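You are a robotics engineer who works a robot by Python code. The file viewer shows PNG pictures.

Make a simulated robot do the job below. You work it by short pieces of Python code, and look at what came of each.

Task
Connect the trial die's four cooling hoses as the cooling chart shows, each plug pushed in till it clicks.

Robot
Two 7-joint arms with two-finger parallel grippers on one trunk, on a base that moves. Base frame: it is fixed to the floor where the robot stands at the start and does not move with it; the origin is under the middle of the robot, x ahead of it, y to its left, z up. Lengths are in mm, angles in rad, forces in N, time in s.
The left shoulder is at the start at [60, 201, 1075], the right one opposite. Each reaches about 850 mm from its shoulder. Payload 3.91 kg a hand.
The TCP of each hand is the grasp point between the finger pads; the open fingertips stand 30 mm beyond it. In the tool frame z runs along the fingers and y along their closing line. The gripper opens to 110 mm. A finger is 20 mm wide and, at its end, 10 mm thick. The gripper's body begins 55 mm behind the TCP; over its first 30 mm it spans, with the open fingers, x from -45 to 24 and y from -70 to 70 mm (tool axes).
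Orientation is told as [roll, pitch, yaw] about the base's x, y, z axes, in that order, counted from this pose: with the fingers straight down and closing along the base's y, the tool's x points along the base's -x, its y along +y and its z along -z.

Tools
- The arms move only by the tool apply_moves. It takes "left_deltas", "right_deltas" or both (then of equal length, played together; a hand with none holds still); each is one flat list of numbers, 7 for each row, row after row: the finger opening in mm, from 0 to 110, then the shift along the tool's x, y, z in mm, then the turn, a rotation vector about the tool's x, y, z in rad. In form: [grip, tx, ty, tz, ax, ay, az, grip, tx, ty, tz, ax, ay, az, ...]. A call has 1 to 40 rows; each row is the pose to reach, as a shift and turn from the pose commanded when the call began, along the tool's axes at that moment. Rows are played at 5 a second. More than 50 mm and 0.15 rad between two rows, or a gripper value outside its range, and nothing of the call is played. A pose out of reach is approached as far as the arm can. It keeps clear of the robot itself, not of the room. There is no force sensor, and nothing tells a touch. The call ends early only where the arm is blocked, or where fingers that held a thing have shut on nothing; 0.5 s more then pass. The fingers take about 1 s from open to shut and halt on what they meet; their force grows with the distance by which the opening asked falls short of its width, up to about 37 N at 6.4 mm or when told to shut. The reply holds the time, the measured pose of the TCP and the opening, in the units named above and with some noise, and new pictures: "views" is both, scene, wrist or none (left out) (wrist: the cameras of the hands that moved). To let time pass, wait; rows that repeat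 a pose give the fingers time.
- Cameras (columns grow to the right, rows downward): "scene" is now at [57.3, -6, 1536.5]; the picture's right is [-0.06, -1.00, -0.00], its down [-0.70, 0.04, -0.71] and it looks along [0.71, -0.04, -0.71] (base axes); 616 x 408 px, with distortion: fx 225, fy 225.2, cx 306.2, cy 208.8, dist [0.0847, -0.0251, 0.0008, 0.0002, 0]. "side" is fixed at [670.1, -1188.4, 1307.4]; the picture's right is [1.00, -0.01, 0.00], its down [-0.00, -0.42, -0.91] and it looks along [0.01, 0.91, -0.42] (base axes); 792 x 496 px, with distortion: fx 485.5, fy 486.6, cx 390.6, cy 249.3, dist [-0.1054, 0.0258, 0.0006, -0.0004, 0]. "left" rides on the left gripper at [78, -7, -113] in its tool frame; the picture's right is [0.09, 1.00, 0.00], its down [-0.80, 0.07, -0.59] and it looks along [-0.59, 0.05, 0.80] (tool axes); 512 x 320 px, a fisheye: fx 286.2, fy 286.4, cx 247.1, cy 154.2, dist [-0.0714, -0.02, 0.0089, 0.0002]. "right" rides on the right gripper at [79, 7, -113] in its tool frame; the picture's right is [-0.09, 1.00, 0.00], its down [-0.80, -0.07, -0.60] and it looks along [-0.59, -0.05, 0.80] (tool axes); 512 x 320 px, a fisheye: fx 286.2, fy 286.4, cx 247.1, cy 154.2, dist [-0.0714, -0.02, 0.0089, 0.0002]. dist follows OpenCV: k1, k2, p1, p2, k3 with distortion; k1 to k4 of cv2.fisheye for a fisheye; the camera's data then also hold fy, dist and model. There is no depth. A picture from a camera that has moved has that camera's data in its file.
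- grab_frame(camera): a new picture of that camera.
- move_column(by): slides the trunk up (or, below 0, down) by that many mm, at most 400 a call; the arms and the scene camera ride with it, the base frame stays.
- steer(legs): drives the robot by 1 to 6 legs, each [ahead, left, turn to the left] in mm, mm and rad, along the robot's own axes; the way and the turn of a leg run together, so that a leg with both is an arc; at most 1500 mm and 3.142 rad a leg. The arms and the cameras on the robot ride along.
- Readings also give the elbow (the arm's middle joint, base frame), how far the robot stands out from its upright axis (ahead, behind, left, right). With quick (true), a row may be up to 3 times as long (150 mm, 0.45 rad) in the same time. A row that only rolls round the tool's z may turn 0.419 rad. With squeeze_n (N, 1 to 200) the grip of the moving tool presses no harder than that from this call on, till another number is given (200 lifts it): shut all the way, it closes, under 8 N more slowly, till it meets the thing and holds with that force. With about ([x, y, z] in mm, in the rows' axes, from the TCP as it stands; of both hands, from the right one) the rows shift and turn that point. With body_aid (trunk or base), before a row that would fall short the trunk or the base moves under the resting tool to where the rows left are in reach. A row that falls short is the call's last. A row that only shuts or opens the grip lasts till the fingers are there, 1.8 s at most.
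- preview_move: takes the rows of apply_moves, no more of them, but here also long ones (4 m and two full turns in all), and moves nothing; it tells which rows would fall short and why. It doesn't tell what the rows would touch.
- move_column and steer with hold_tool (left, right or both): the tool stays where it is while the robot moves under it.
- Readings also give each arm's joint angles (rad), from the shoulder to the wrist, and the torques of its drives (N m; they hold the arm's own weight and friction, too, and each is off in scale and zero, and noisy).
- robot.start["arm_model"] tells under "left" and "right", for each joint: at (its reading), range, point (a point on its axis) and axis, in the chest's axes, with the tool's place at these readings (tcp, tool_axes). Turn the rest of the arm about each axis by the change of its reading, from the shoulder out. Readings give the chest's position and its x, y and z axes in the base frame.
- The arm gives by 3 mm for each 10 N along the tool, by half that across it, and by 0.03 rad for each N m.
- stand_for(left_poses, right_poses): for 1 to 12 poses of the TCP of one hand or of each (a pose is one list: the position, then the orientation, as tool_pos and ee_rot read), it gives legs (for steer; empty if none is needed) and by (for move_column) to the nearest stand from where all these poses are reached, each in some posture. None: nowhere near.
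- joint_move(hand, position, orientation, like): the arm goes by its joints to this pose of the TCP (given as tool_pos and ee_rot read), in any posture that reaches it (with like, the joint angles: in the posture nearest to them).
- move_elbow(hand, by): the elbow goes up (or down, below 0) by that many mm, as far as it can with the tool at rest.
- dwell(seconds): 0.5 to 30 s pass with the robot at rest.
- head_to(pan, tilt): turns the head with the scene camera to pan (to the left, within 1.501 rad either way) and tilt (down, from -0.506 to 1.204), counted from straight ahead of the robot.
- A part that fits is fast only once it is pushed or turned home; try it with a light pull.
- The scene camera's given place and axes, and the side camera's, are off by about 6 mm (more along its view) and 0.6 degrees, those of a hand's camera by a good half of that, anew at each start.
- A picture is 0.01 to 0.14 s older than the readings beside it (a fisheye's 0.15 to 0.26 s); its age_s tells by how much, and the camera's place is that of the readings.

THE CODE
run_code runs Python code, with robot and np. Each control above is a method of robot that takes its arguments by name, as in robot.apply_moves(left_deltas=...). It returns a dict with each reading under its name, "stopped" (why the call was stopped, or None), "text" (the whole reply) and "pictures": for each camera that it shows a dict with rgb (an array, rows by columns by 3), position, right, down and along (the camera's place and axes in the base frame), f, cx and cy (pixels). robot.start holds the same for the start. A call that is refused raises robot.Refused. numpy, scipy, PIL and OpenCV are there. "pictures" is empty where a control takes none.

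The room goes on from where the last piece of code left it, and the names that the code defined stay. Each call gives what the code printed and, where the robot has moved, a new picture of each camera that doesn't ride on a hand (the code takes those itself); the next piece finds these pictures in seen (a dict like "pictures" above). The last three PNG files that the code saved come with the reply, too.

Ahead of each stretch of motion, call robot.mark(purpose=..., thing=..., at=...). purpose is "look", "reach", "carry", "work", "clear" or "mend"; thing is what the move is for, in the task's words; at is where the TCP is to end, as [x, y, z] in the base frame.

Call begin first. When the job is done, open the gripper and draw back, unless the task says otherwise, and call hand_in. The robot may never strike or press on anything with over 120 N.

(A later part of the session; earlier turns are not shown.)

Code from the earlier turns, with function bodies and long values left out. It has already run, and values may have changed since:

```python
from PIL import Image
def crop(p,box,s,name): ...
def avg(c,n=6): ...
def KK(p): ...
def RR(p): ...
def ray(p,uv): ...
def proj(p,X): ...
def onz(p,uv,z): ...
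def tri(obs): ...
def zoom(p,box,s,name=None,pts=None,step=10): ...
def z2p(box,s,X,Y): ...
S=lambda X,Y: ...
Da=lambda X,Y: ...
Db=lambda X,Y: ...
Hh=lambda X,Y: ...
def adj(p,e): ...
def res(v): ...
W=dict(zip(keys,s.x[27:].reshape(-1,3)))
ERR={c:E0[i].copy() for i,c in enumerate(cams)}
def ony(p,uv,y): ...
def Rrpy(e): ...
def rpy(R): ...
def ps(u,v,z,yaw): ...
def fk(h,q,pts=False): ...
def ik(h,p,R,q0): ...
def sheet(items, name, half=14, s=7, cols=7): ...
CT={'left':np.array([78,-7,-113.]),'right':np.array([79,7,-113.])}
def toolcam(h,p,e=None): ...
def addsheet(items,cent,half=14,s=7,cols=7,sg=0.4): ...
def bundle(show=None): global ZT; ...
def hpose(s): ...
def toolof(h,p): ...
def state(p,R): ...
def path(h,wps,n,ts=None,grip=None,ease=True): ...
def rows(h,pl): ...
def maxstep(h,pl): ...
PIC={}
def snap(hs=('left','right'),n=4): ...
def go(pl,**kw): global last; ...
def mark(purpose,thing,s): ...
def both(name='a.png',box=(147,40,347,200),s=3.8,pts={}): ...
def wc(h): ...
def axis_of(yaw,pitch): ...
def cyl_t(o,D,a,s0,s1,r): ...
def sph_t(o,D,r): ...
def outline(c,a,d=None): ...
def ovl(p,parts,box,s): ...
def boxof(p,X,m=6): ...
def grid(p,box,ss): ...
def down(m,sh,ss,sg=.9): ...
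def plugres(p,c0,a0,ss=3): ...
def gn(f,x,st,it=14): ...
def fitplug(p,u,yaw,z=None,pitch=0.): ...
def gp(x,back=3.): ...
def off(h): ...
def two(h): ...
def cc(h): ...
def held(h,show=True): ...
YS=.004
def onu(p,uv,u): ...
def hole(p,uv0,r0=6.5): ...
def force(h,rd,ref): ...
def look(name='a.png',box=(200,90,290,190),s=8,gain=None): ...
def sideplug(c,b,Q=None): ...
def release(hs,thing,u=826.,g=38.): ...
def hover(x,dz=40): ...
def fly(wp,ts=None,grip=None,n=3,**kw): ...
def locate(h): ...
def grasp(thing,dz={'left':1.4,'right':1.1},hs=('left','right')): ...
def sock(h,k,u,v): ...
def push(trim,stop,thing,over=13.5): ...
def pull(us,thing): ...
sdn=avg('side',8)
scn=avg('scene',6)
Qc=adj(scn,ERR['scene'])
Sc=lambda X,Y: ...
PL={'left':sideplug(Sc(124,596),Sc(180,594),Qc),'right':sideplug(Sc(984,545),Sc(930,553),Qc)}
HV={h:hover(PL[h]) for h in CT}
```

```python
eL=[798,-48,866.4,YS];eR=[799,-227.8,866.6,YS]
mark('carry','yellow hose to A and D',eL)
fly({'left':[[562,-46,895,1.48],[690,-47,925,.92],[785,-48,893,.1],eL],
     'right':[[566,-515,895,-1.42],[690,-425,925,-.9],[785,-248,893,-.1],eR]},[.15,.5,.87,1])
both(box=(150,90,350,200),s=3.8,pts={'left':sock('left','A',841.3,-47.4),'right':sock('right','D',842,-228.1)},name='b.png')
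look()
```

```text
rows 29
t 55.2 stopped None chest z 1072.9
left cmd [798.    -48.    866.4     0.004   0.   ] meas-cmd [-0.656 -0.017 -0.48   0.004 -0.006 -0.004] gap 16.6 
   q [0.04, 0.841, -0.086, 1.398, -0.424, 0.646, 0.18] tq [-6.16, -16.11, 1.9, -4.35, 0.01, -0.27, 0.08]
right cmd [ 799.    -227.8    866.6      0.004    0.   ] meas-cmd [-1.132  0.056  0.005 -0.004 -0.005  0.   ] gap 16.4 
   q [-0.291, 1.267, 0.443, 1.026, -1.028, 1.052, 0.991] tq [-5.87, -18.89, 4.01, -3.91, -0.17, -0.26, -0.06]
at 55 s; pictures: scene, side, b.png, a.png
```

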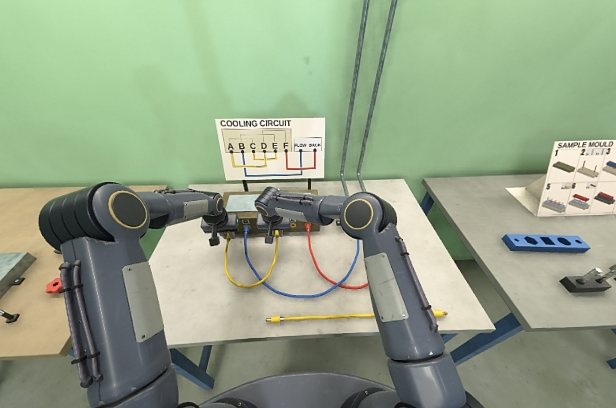

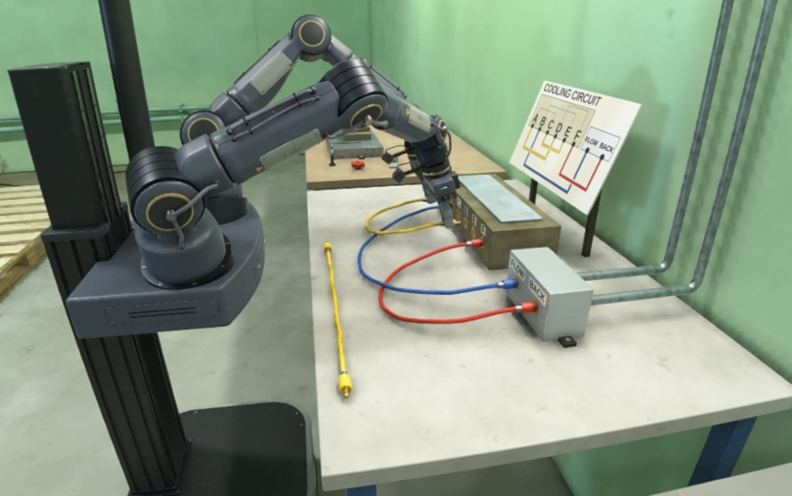

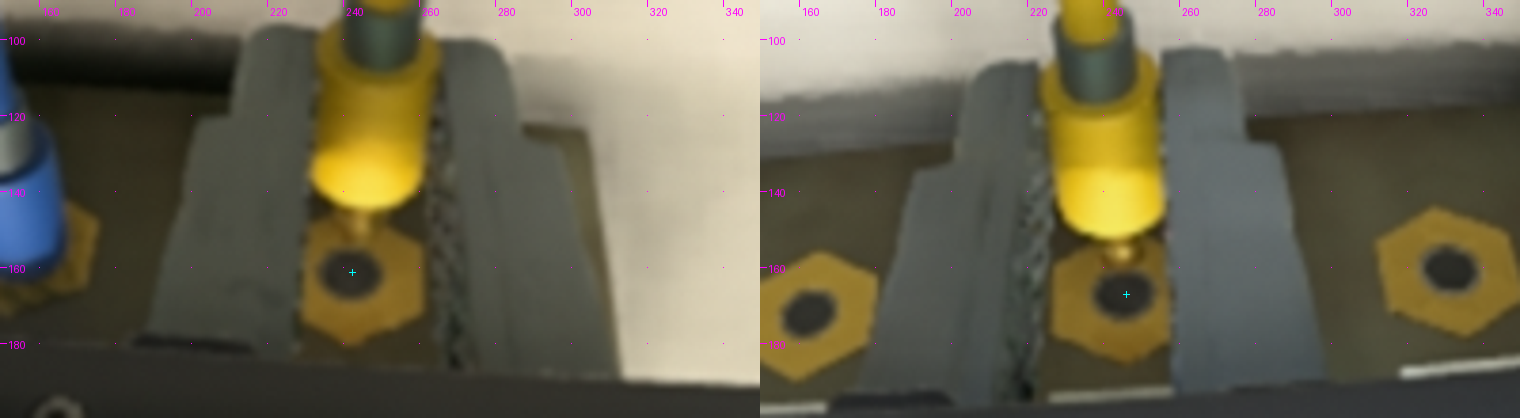

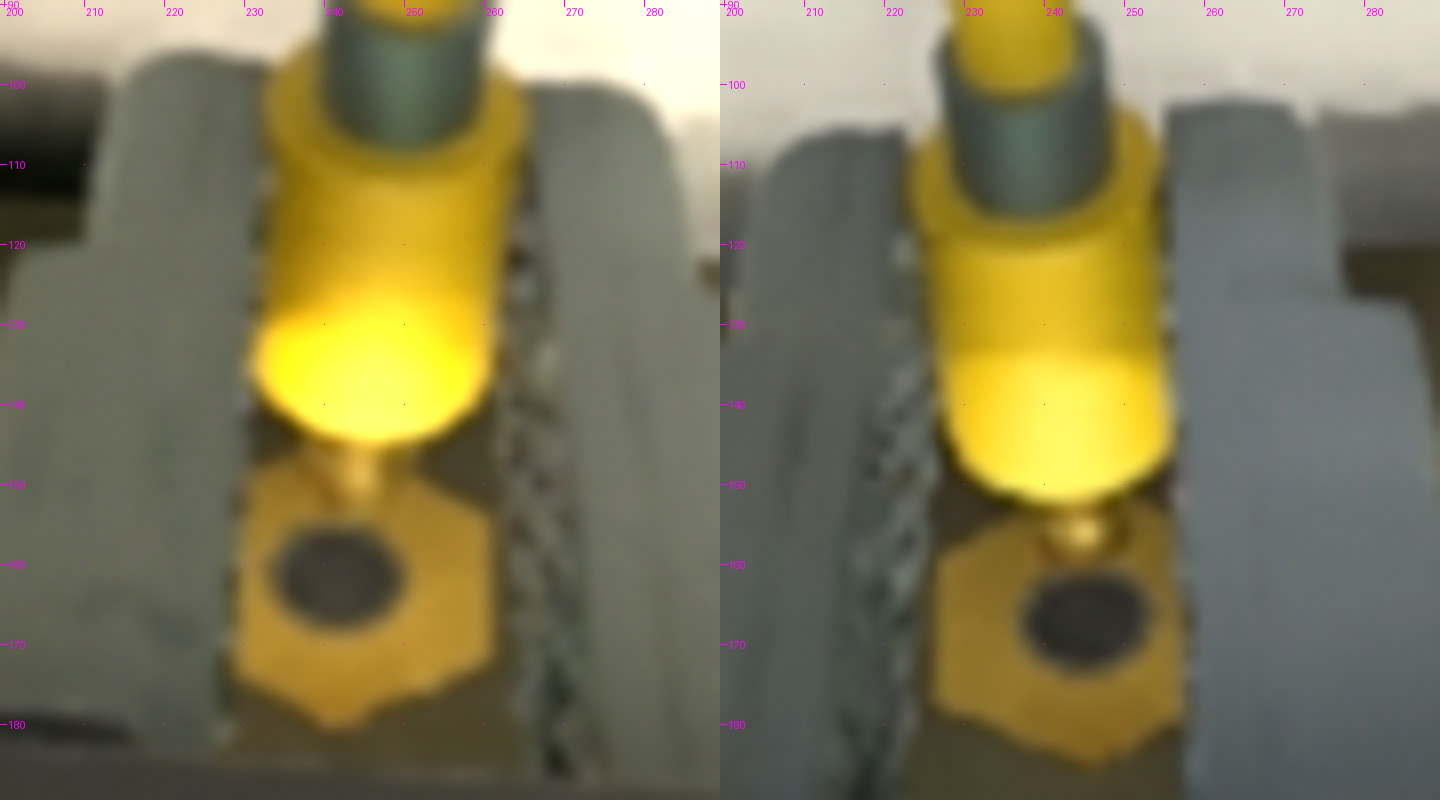

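```python
for k,uv in [('E',(162.5,172)),('D',(245,167)),('C',(331,160.5))]:
    c,ax,n=hole(PIC['right'],uv);print(k,onu(cc('right'),c,842))
push({'left':(0,.1),'right':(-.2,0)},{'left':826,'right':826.3},'yellow plugs into A and D')
look()
```

```text
E [ 842.    -287.453  864.917]
D [ 842.    -228.571  864.697]
C [ 842.    -169.216  864.248]
t 57.3 stopped None chest z 1074.4
left cmd [839.5   -47.834 866.5     0.004   0.025] meas-cmd [-13.181  -0.106  -0.069  -0.005  -0.034  -0.   ] gap 16.6 
   q [0.056, 0.934, -0.061, 1.22, -0.405, 0.738, 0.134] tq [-7.66, -20.58, 3.43, -13.68, -0.6, -5.77, 0.02]
right cmd [ 839.8   -227.837  866.6      0.004    0.025] meas-cmd [-14.148  -0.128  -0.367  -0.     -0.036  -0.006] gap 16.4 
   q [-0.29, 1.365, 0.48, 0.817, -1.025, 1.131, 0.867] tq [-4.37, -24.75, 1.96, -12.4, -3.39, -4.56, -0.15]
left force [25.464  1.214 -1.563] at u 826.3188853608248
right force [24.929  4.313 -0.05 ] at u 825.6517158714503
at 57 s; pictures: scene, side, a.png
```

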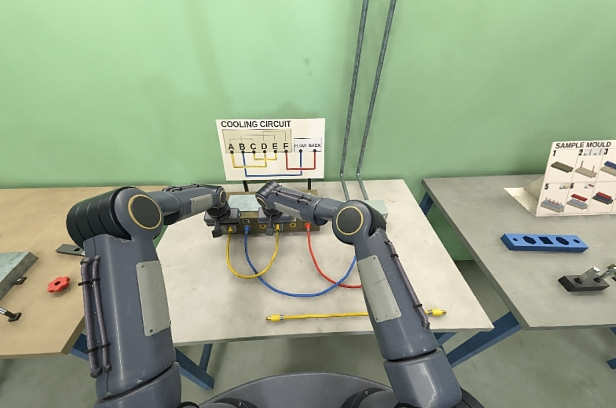

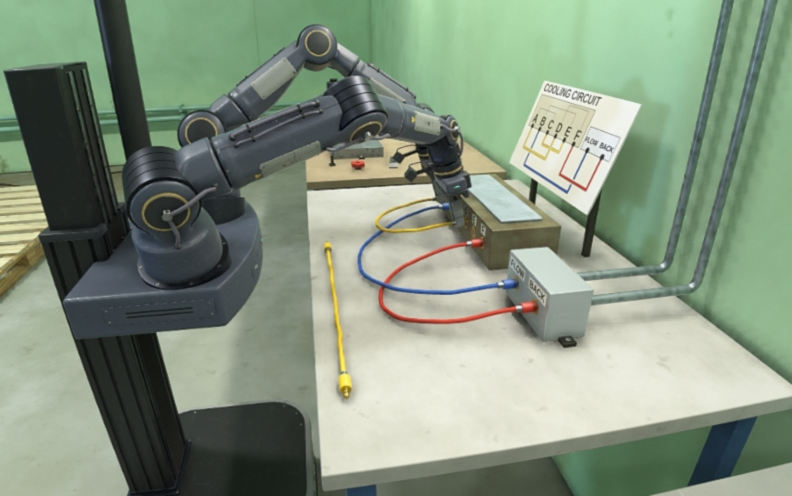

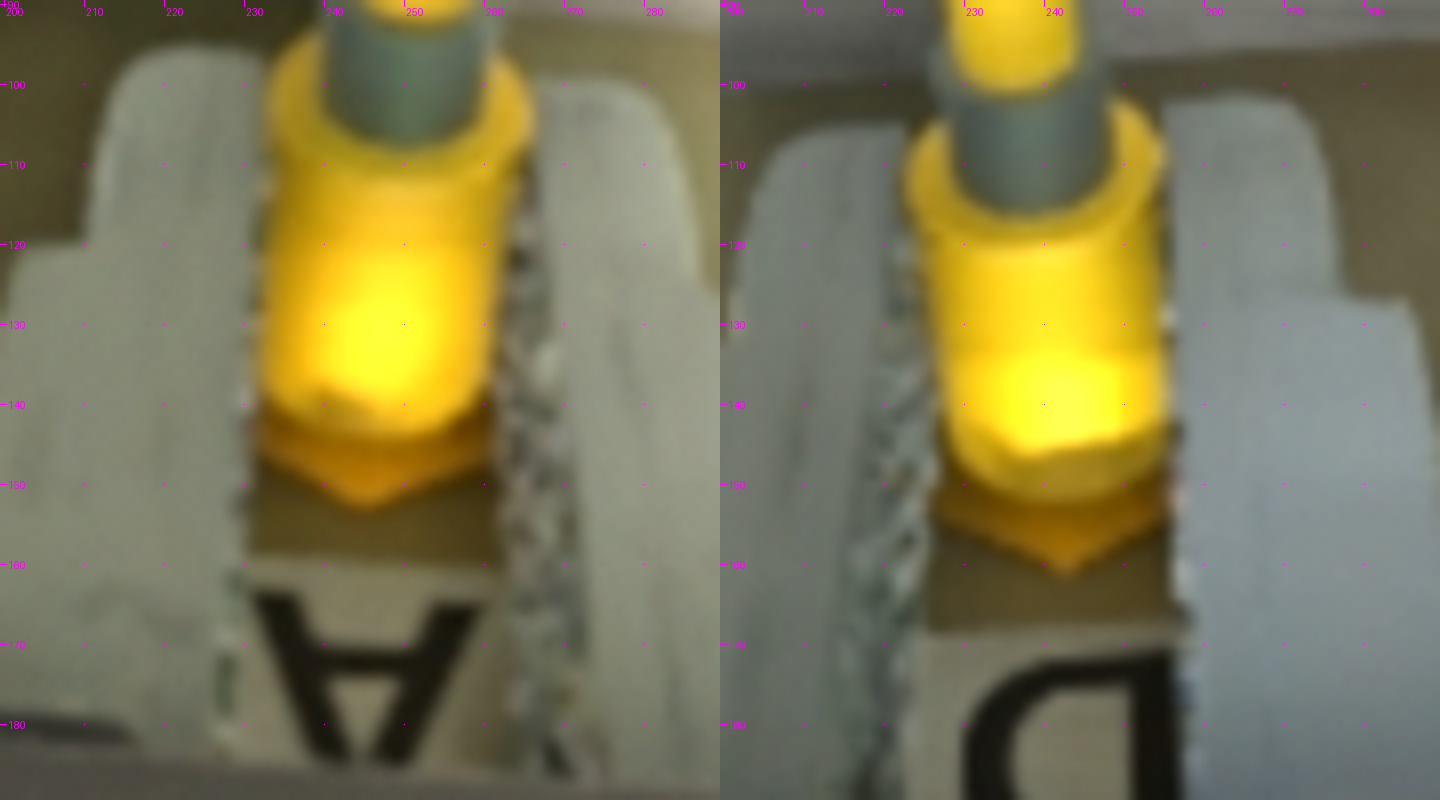

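```python
pull({'left':820.8,'right':820.6},'yellow plugs')
look()
sdn=avg('side',8);scn=avg('scene',6);Qd=adj(sdn,ERR['side']);Qc=adj(scn,ERR['scene'])
sheet([(k,p,proj(Q,W[k])) for k in['Y1L','Y1R'] for p,Q in[(scn,Qc),(sdn,Qd)]],'b.png',half=20,s=8,cols=4)
```

```text
t 58.4 stopped None chest z 1075.1
left cmd [820.8   -47.834 866.5     0.004   0.   ] meas-cmd [ 5.55   0.613 -1.761 -0.005  0.009 -0.004] gap 16.6 
   q [0.051, 0.895, -0.07, 1.29, -0.41, 0.682, 0.148] tq [-5.63, -18.14, 1.53, -1.19, 0.21, 1.92, -0.04]
right cmd [ 820.6   -227.837  866.6      0.004    0.   ] meas-cmd [ 6.152 -0.513  0.017 -0.001  0.006  0.004] gap 16.4 
   q [-0.284, 1.319, 0.468, 0.908, -1.04, 1.082, 0.92] tq [-7.23, -17.3, 4.13, -1.37, 0.72, 0.83, 0.02]
left force [-12.109   0.152   6.33 ] at u 826.3499383336678
right force [-6.865 -0.999  0.022] at u 826.7516088148847
at 58 s; pictures: scene, side, a.png, b.png
```

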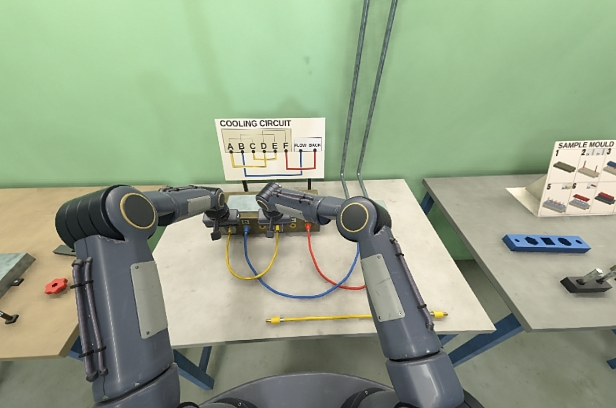

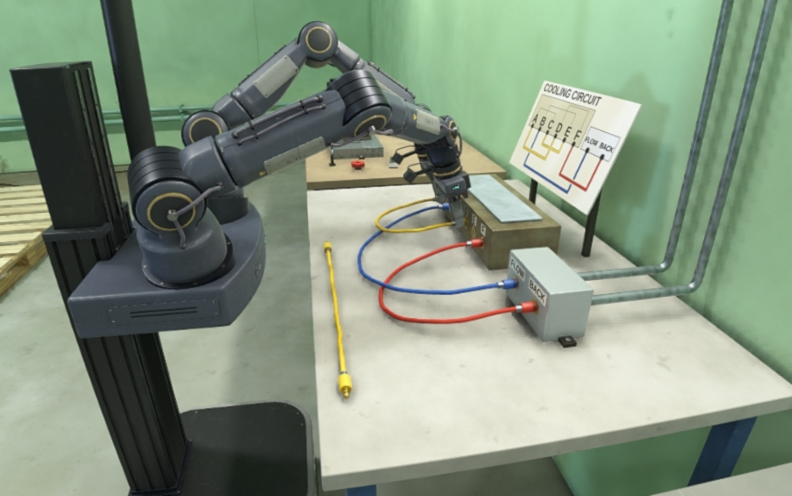

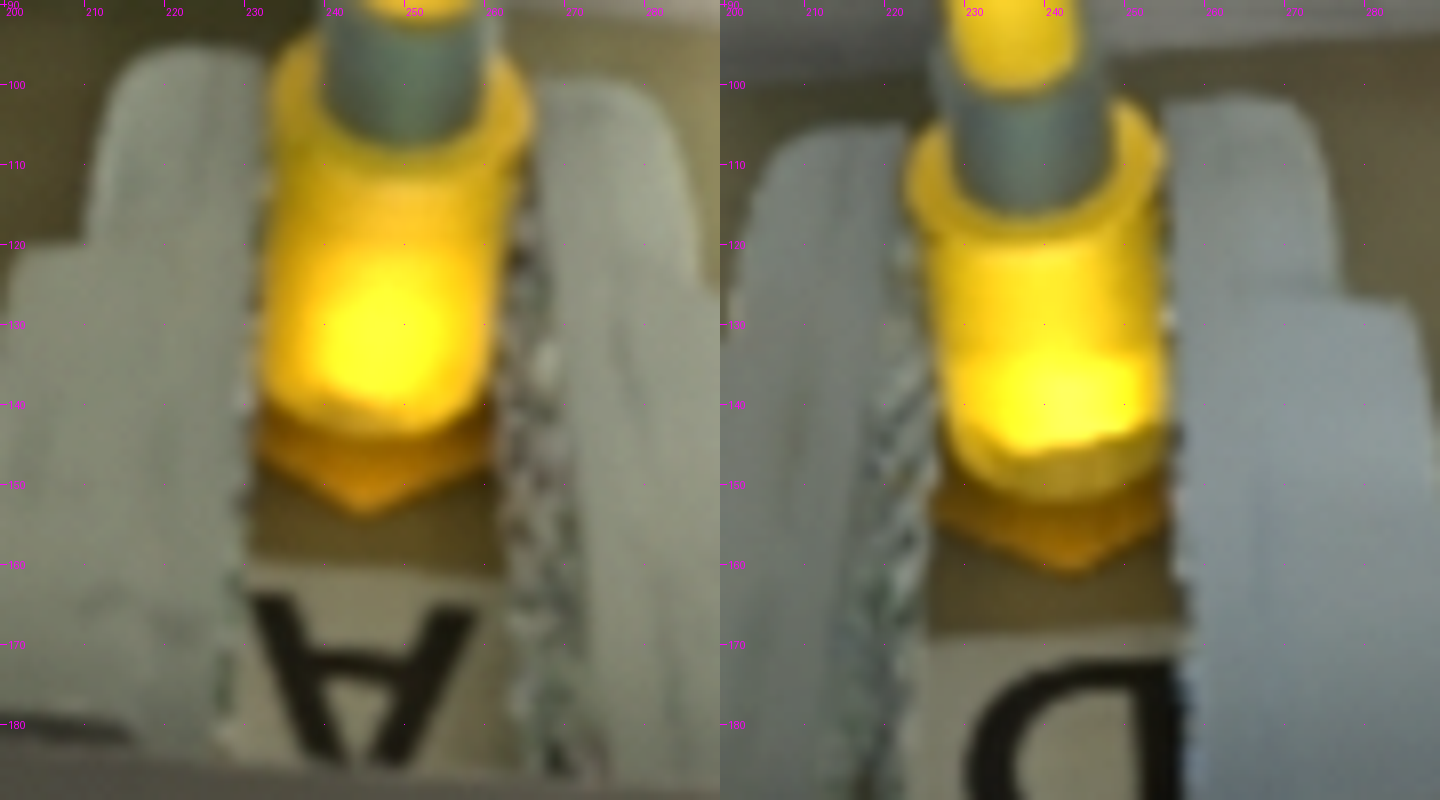

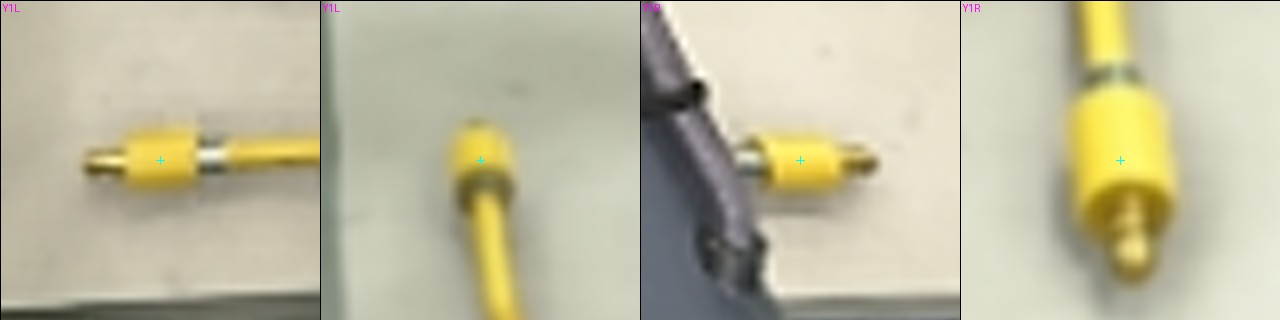

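```python
PL={'left':np.array([504.5,-233.5,829,1.57]),'right':np.array([506.5,-717,829.2,-1.58])}
release(['left','right'],'yellow hose plugs',825.8)
look('b.png')
HV={h:hover(PL[h]) for h in CT}
mark('reach','second yellow hose plugs',HV['left'])
fly({'left':[[812,-48,900,.02],[660,-140,912,.76],HV['left']],'right':[[812,-231,900,-.02],[660,-480,915,-.78],HV['right']]},[.12,.57,1])
Image.fromarray(np.hstack([locate(h) for h in CT])).save('a.png')
```

```text
t 60.1 stopped None chest z 1074.0
left cmd [825.8   -47.834 866.5     0.004   0.   ] meas-cmd [ 2.321 -1.316 -0.193 -0.004  0.001 -0.004] gap 38.2 
   q [0.052, 0.909, -0.065, 1.264, -0.405, 0.705, 0.141] tq [-6.19, -17.37, 1.84, -4.94, -0.04, -0.13, 0.08]
right cmd [ 825.8   -227.837  866.6      0.004    0.   ] meas-cmd [ 1.149 -1.454 -1.182 -0.003 -0.002  0.003] gap 38.4 
   q [-0.284, 1.335, 0.471, 0.874, -1.03, 1.098, 0.897] tq [-6.33, -18.83, 3.61, -4.28, -0.19, -0.17, -0.05]
rows 29
t 66.9 stopped None chest z 1075.7
left cmd [ 504.492 -243.5    869.       1.57     0.   ] meas-cmd [ 1.738 -0.202 -0.128 -0.004  0.002 -0.   ] gap 38.2 
   q [-1.122, 0.869, -0.592, 2.089, -0.075, 0.663, 2.258] tq [-2.65, -10.64, -0.99, -2.08, -0.16, 0.34, 0.06]
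right cmd [ 506.592 -707.     869.2     -1.58     0.   ] meas-cmd [-2.488 -0.771  1.3   -0.001  0.001 -0.003] gap 38.4 
   q [0.379, 0.33, -0.08, 2.206, -1.075, 0.6, 2.046] tq [-2.88, -9.19, 1.68, -2.43, -0.21, 0.17, -0.01]
left plug [ 504.558 -233.251  829.       1.572] 0.0193 free z [ 504.545 -232.635  828.272    1.572] 0.0192
right plug [ 507.619 -713.171  829.2     -1.57 ] 0.0196 free z [ 507.625 -713.152  829.239   -1.57 ] 0.0196
at 67 s; pictures: scene, side, b.png, a.png
```

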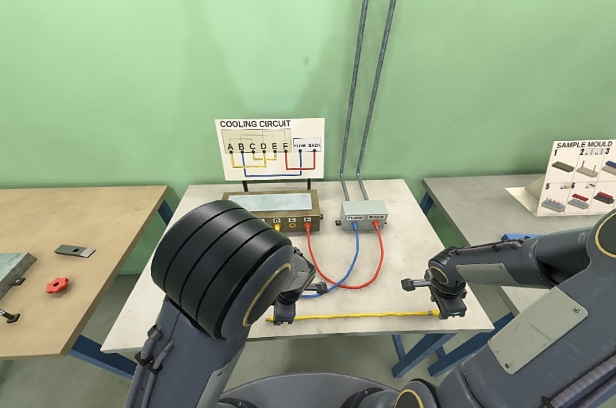

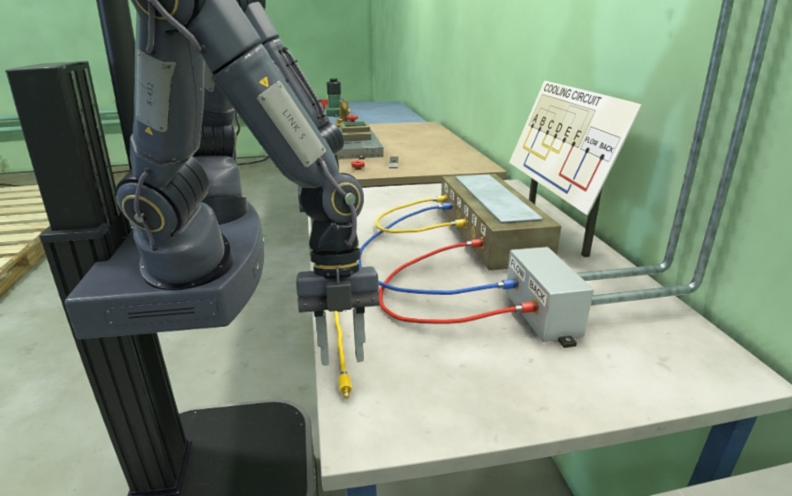

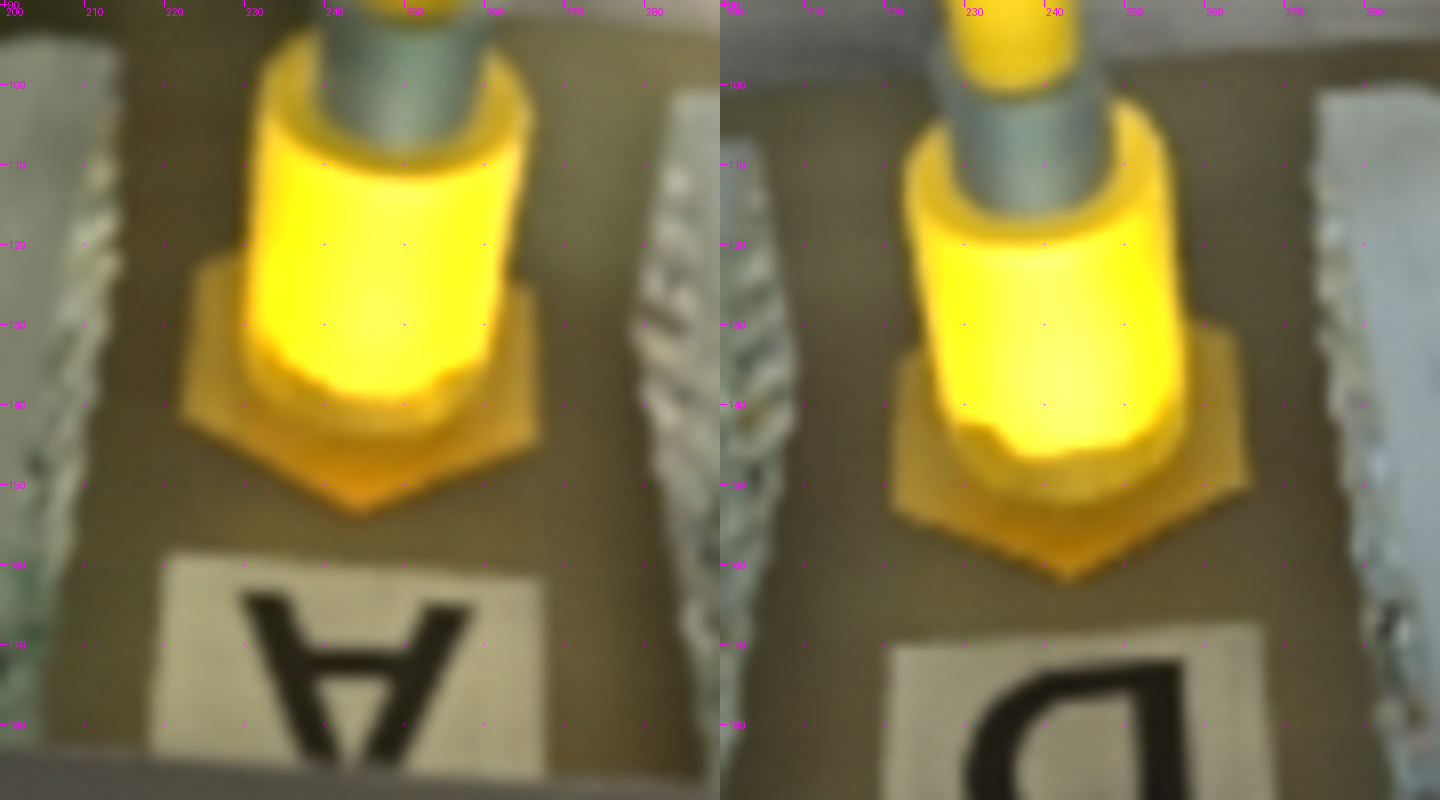

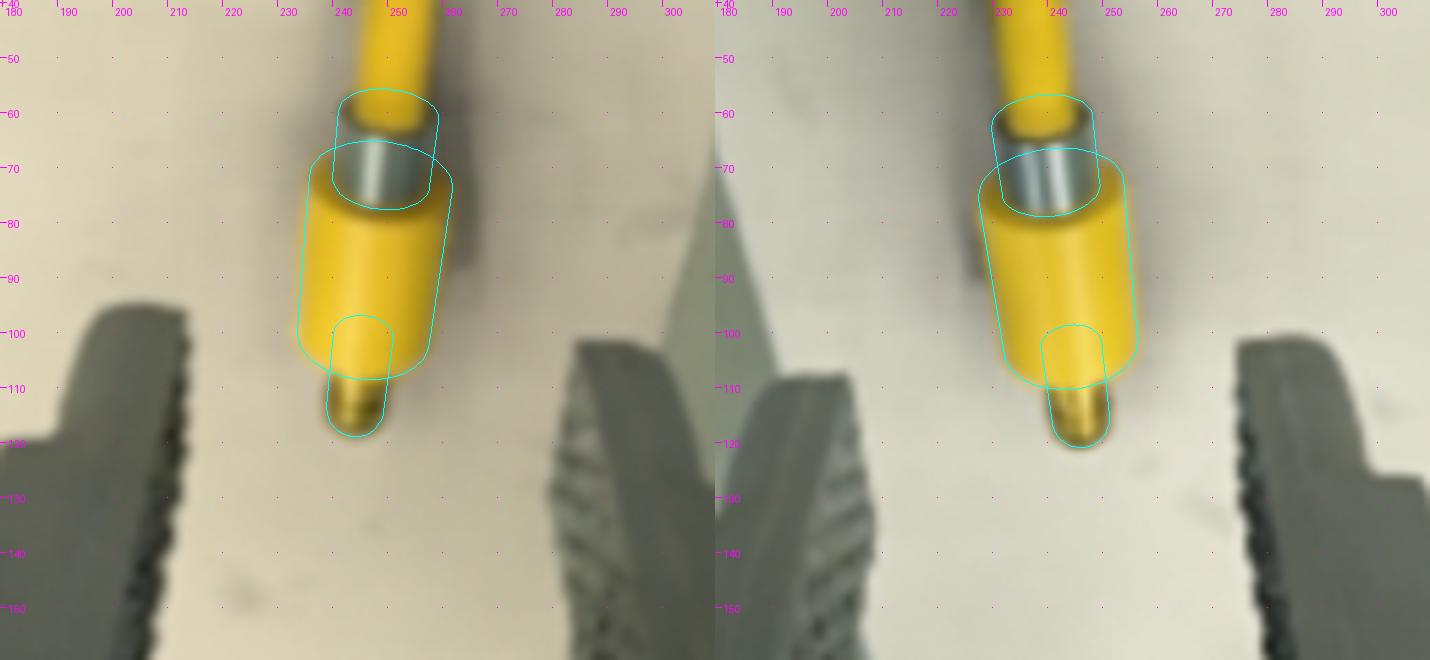

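```python
PL['left']+=[0,.5,-.6,0]
grasp('second yellow hose plugs',{'left':1.2,'right':.7})
```

```text
t 69.4 stopped None chest z 1073.9
left cmd [ 504.561 -235.951  829.6      1.572    0.   ] meas-cmd [ 1.411 -0.878 -1.208 -0.003 -0.    -0.003] gap 16.5 
   q [-1.059, 0.974, -0.562, 2.107, -0.054, 0.525, 2.246] tq [-2.87, -11.64, -1.22, -1.74, -0.12, 0.31, 0.07]
right cmd [ 507.616 -709.971  829.9     -1.57     0.   ] meas-cmd [-1.027 -0.412  0.574 -0.002 -0.001 -0.002] gap 16.5 
   q [0.403, 0.461, -0.108, 2.192, -1.243, 0.513, 2.203] tq [-2.98, -10.49, 1.44, -1.92, -0.11, 0.18, -0.08]
left plug in grip: ahead,left,up [ 3.522  0.426 -1.362] dyaw,dpitch [-0.     0.024] tip [ 504.12  -202.972  828.931] e 0.0275
right plug in grip: ahead,left,up [ 9.671 -0.427 -4.472] dyaw,dpitch [0.003 0.041] tip [ 507.312 -749.082  826.64 ] e 0.0248
at 69 s; pictures: scene, side, a.png
```

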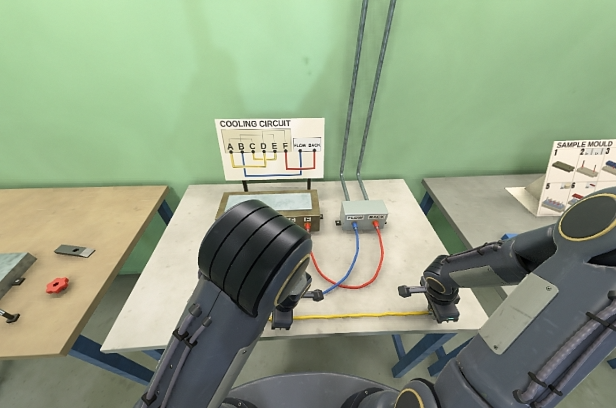

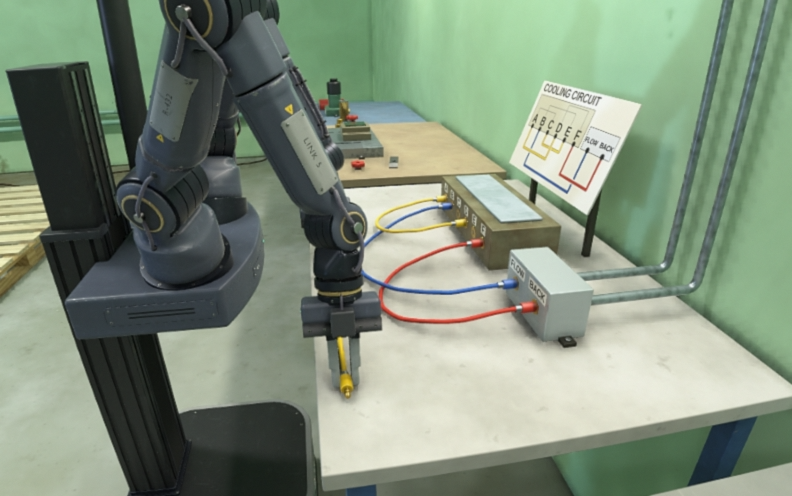

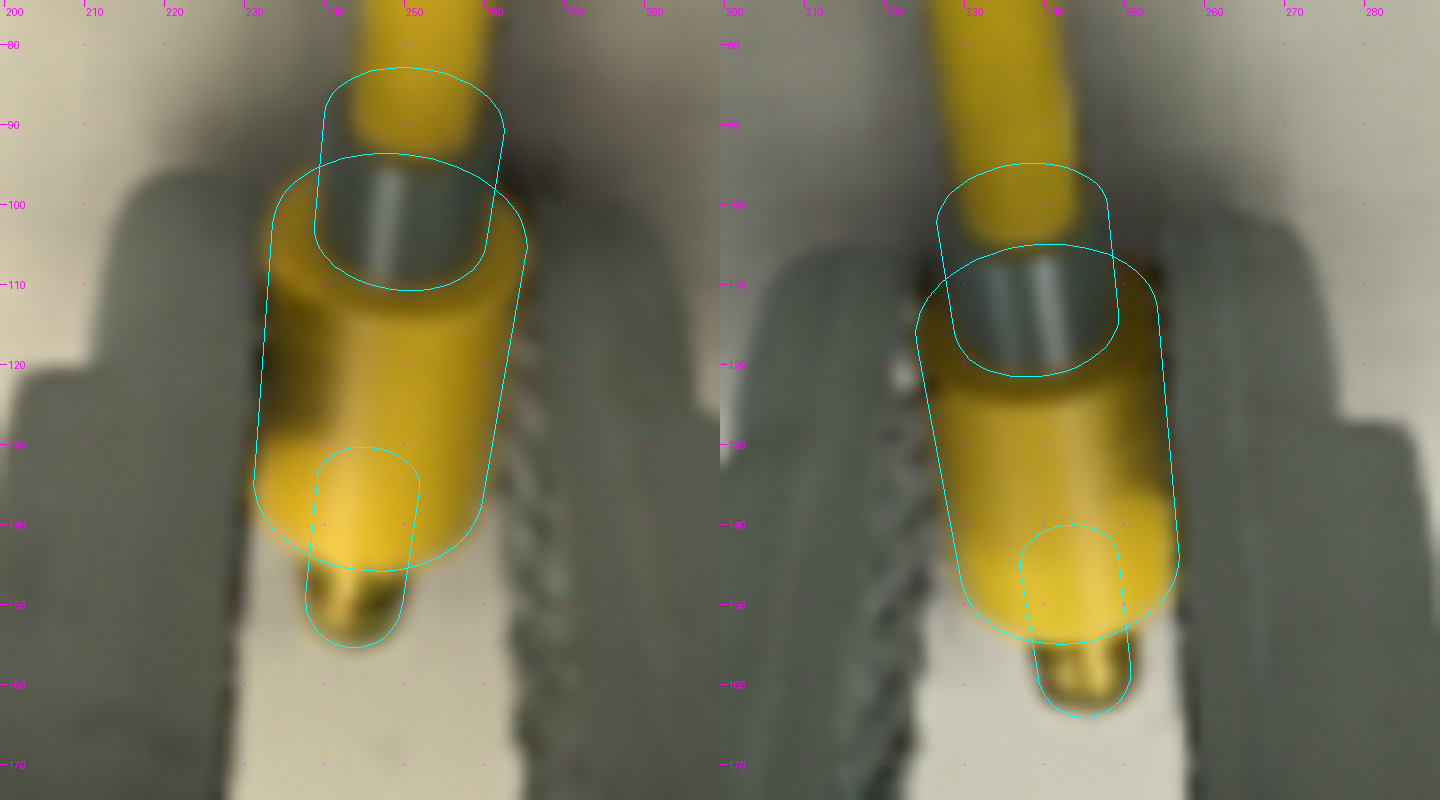

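```python
eL=[797.5,-168,866.2,YS];eR=[788,-352,905,-.05]
mark('carry','second yellow hose to C and E',eL)
fly({'left':[[518,-234,898,1.5],[675,-192,935,.9],[785,-168.5,900,.1],eL],
     'right':[[520,-702,898,-1.5],[675,-565,935,-.9],[778,-372,912,-.13],eR]},[.14,.5,.87,1])
both(box=(110,30,390,200),s=2.75,pts={'left':sock('left','C',841.8,-167.5)},name='b.png')
look()
```

```text
rows 28
t 76.0 stopped None chest z 1074.7
left cmd [ 797.5   -168.     866.2      0.004    0.   ] meas-cmd [ 0.224 -0.285 -0.783  0.004 -0.003  0.003] gap 16.5 
   q [-0.227, 0.932, -0.15, 1.396, -0.44, 0.649, 0.44] tq [-6.4, -16.48, 1.46, -5.05, -0.06, -0.13, 0.09]
right cmd [ 788.   -352.    905.     -0.05    0.  ] meas-cmd [ 0.457 -0.066 -0.841 -0.005 -0.003  0.003] gap 16.5 
   q [-0.08, 0.986, 0.433, 1.34, -1.002, 0.977, 0.956] tq [-5.75, -16.56, 4.66, -4.0, -0.11, -0.3, -0.06]
at 76 s; pictures: scene, side, b.png, a.png
```

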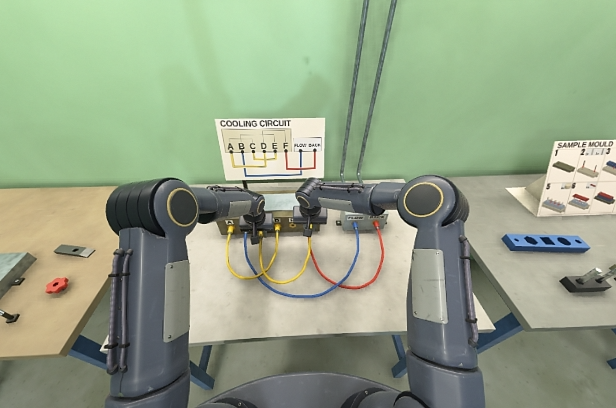

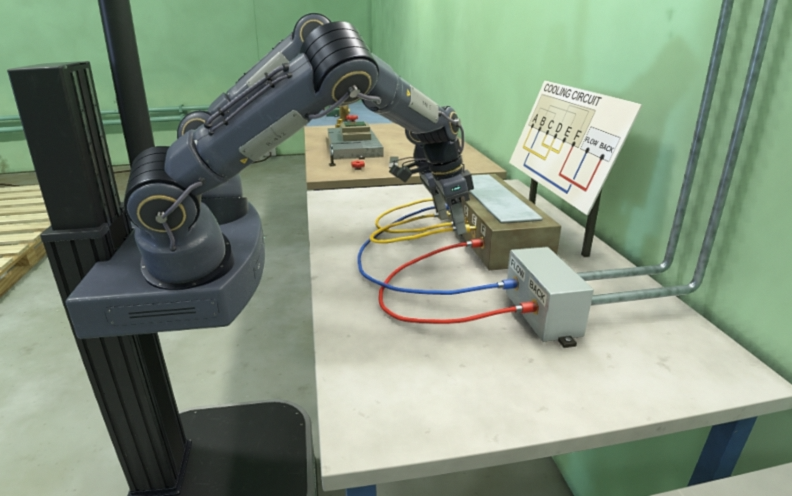

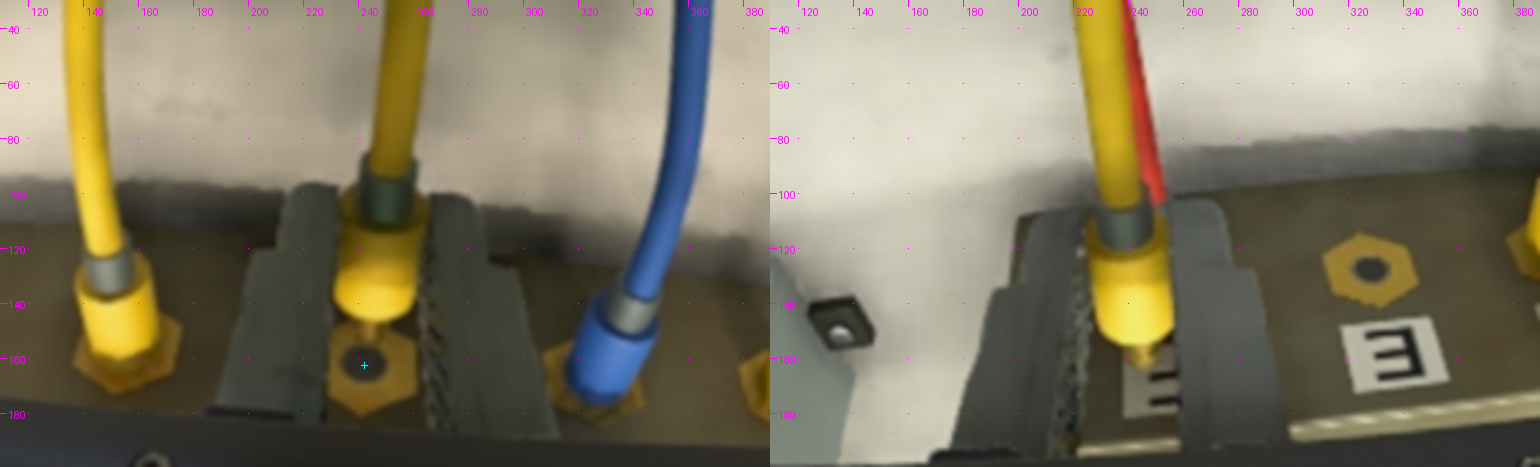

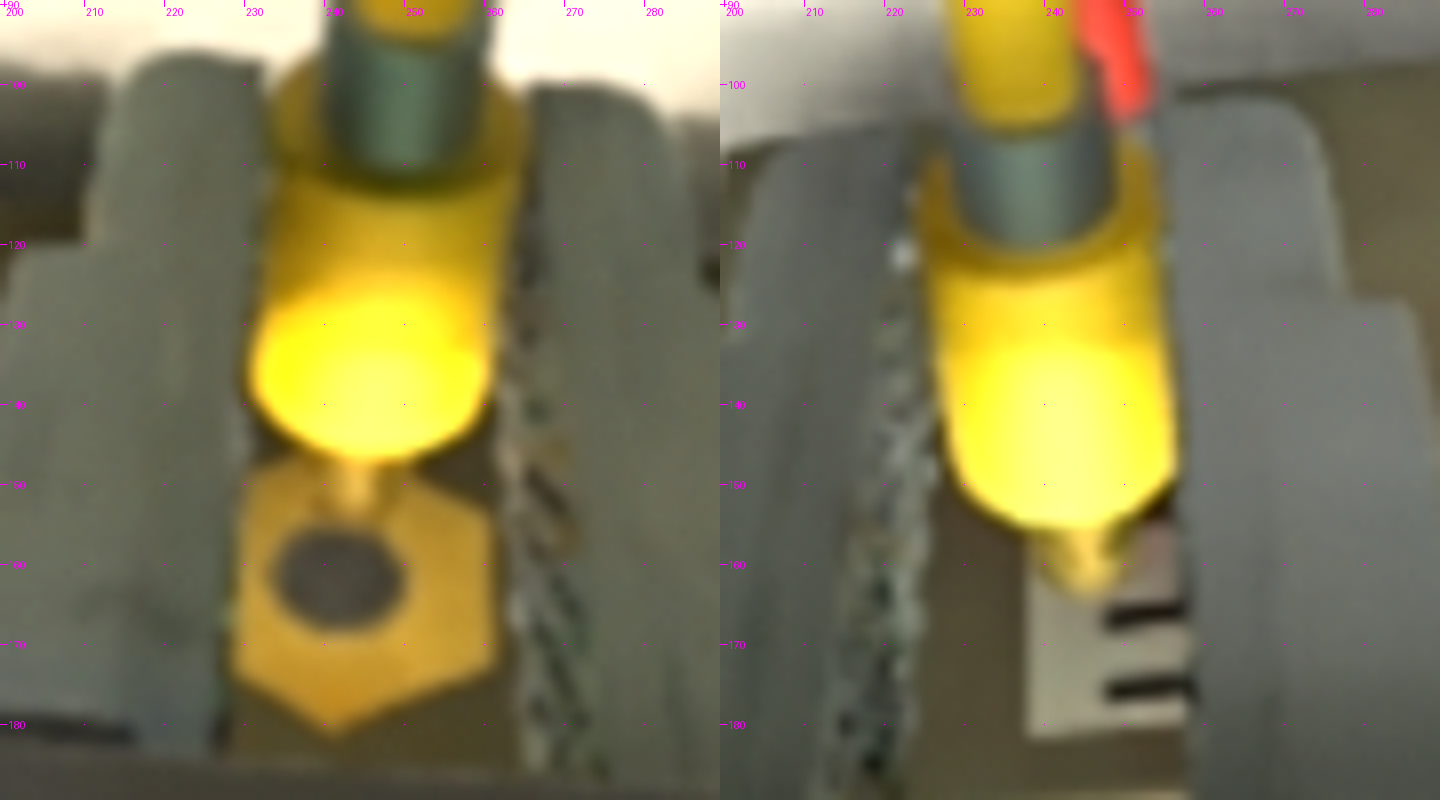

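```python
c,ax,n=hole(PIC['right'],(328,127.5),5.5);print('E',onu(cc('right'),c,842.2))
push({'left':(0,0)},{'left':825},'yellow plug into C',over=13)
look()
```

```text
E [ 842.2   -289.24   864.301]
t 78.1 stopped None chest z 1074.3
left cmd [ 838.    -167.838  866.2      0.004    0.024] meas-cmd [-11.283   0.472  -0.063  -0.005  -0.028   0.004] gap 16.5 
   q [-0.192, 1.005, -0.122, 1.237, -0.419, 0.726, 0.382] tq [-5.81, -20.2, 1.32, -13.19, -1.16, -5.34, 0.09]
left force [25.655 -1.448 -5.142] at u 826.7169488687537
at 78 s; pictures: scene, side, a.png
```

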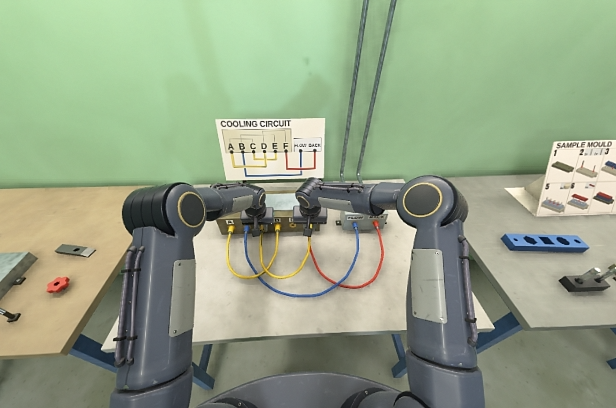

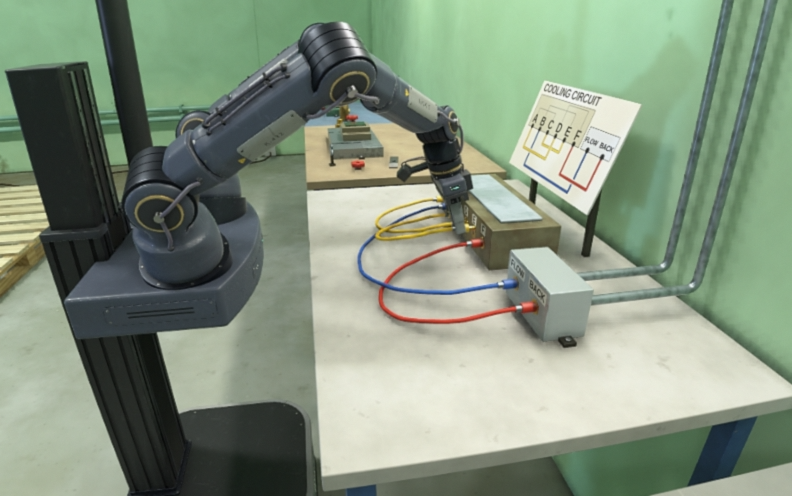

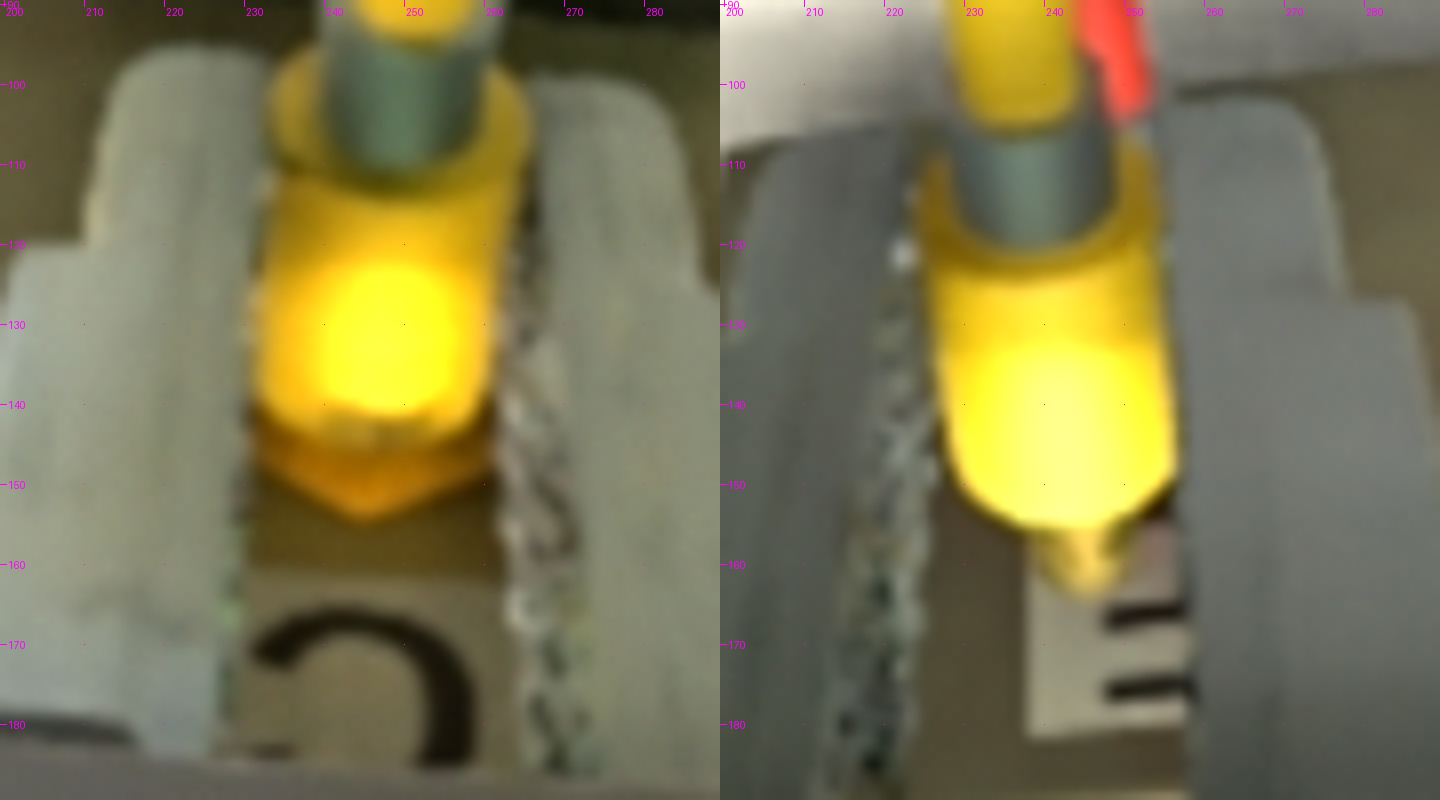

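```python
pull({'left':820.3},'yellow plug in C')
look()
```

```text
t 79.3 stopped None chest z 1074.2
left cmd [ 820.3   -167.838  866.2      0.004    0.   ] meas-cmd [ 6.271 -1.084 -1.67  -0.002  0.011 -0.001] gap 16.5 
   q [-0.199, 0.981, -0.129, 1.283, -0.426, 0.689, 0.394] tq [-6.65, -16.77, 1.71, -1.05, 0.3, 1.91, 0.12]
left force [-11.029   0.738   3.304] at u 826.5713675250652
at 80 s; pictures: scene, side, a.png
```

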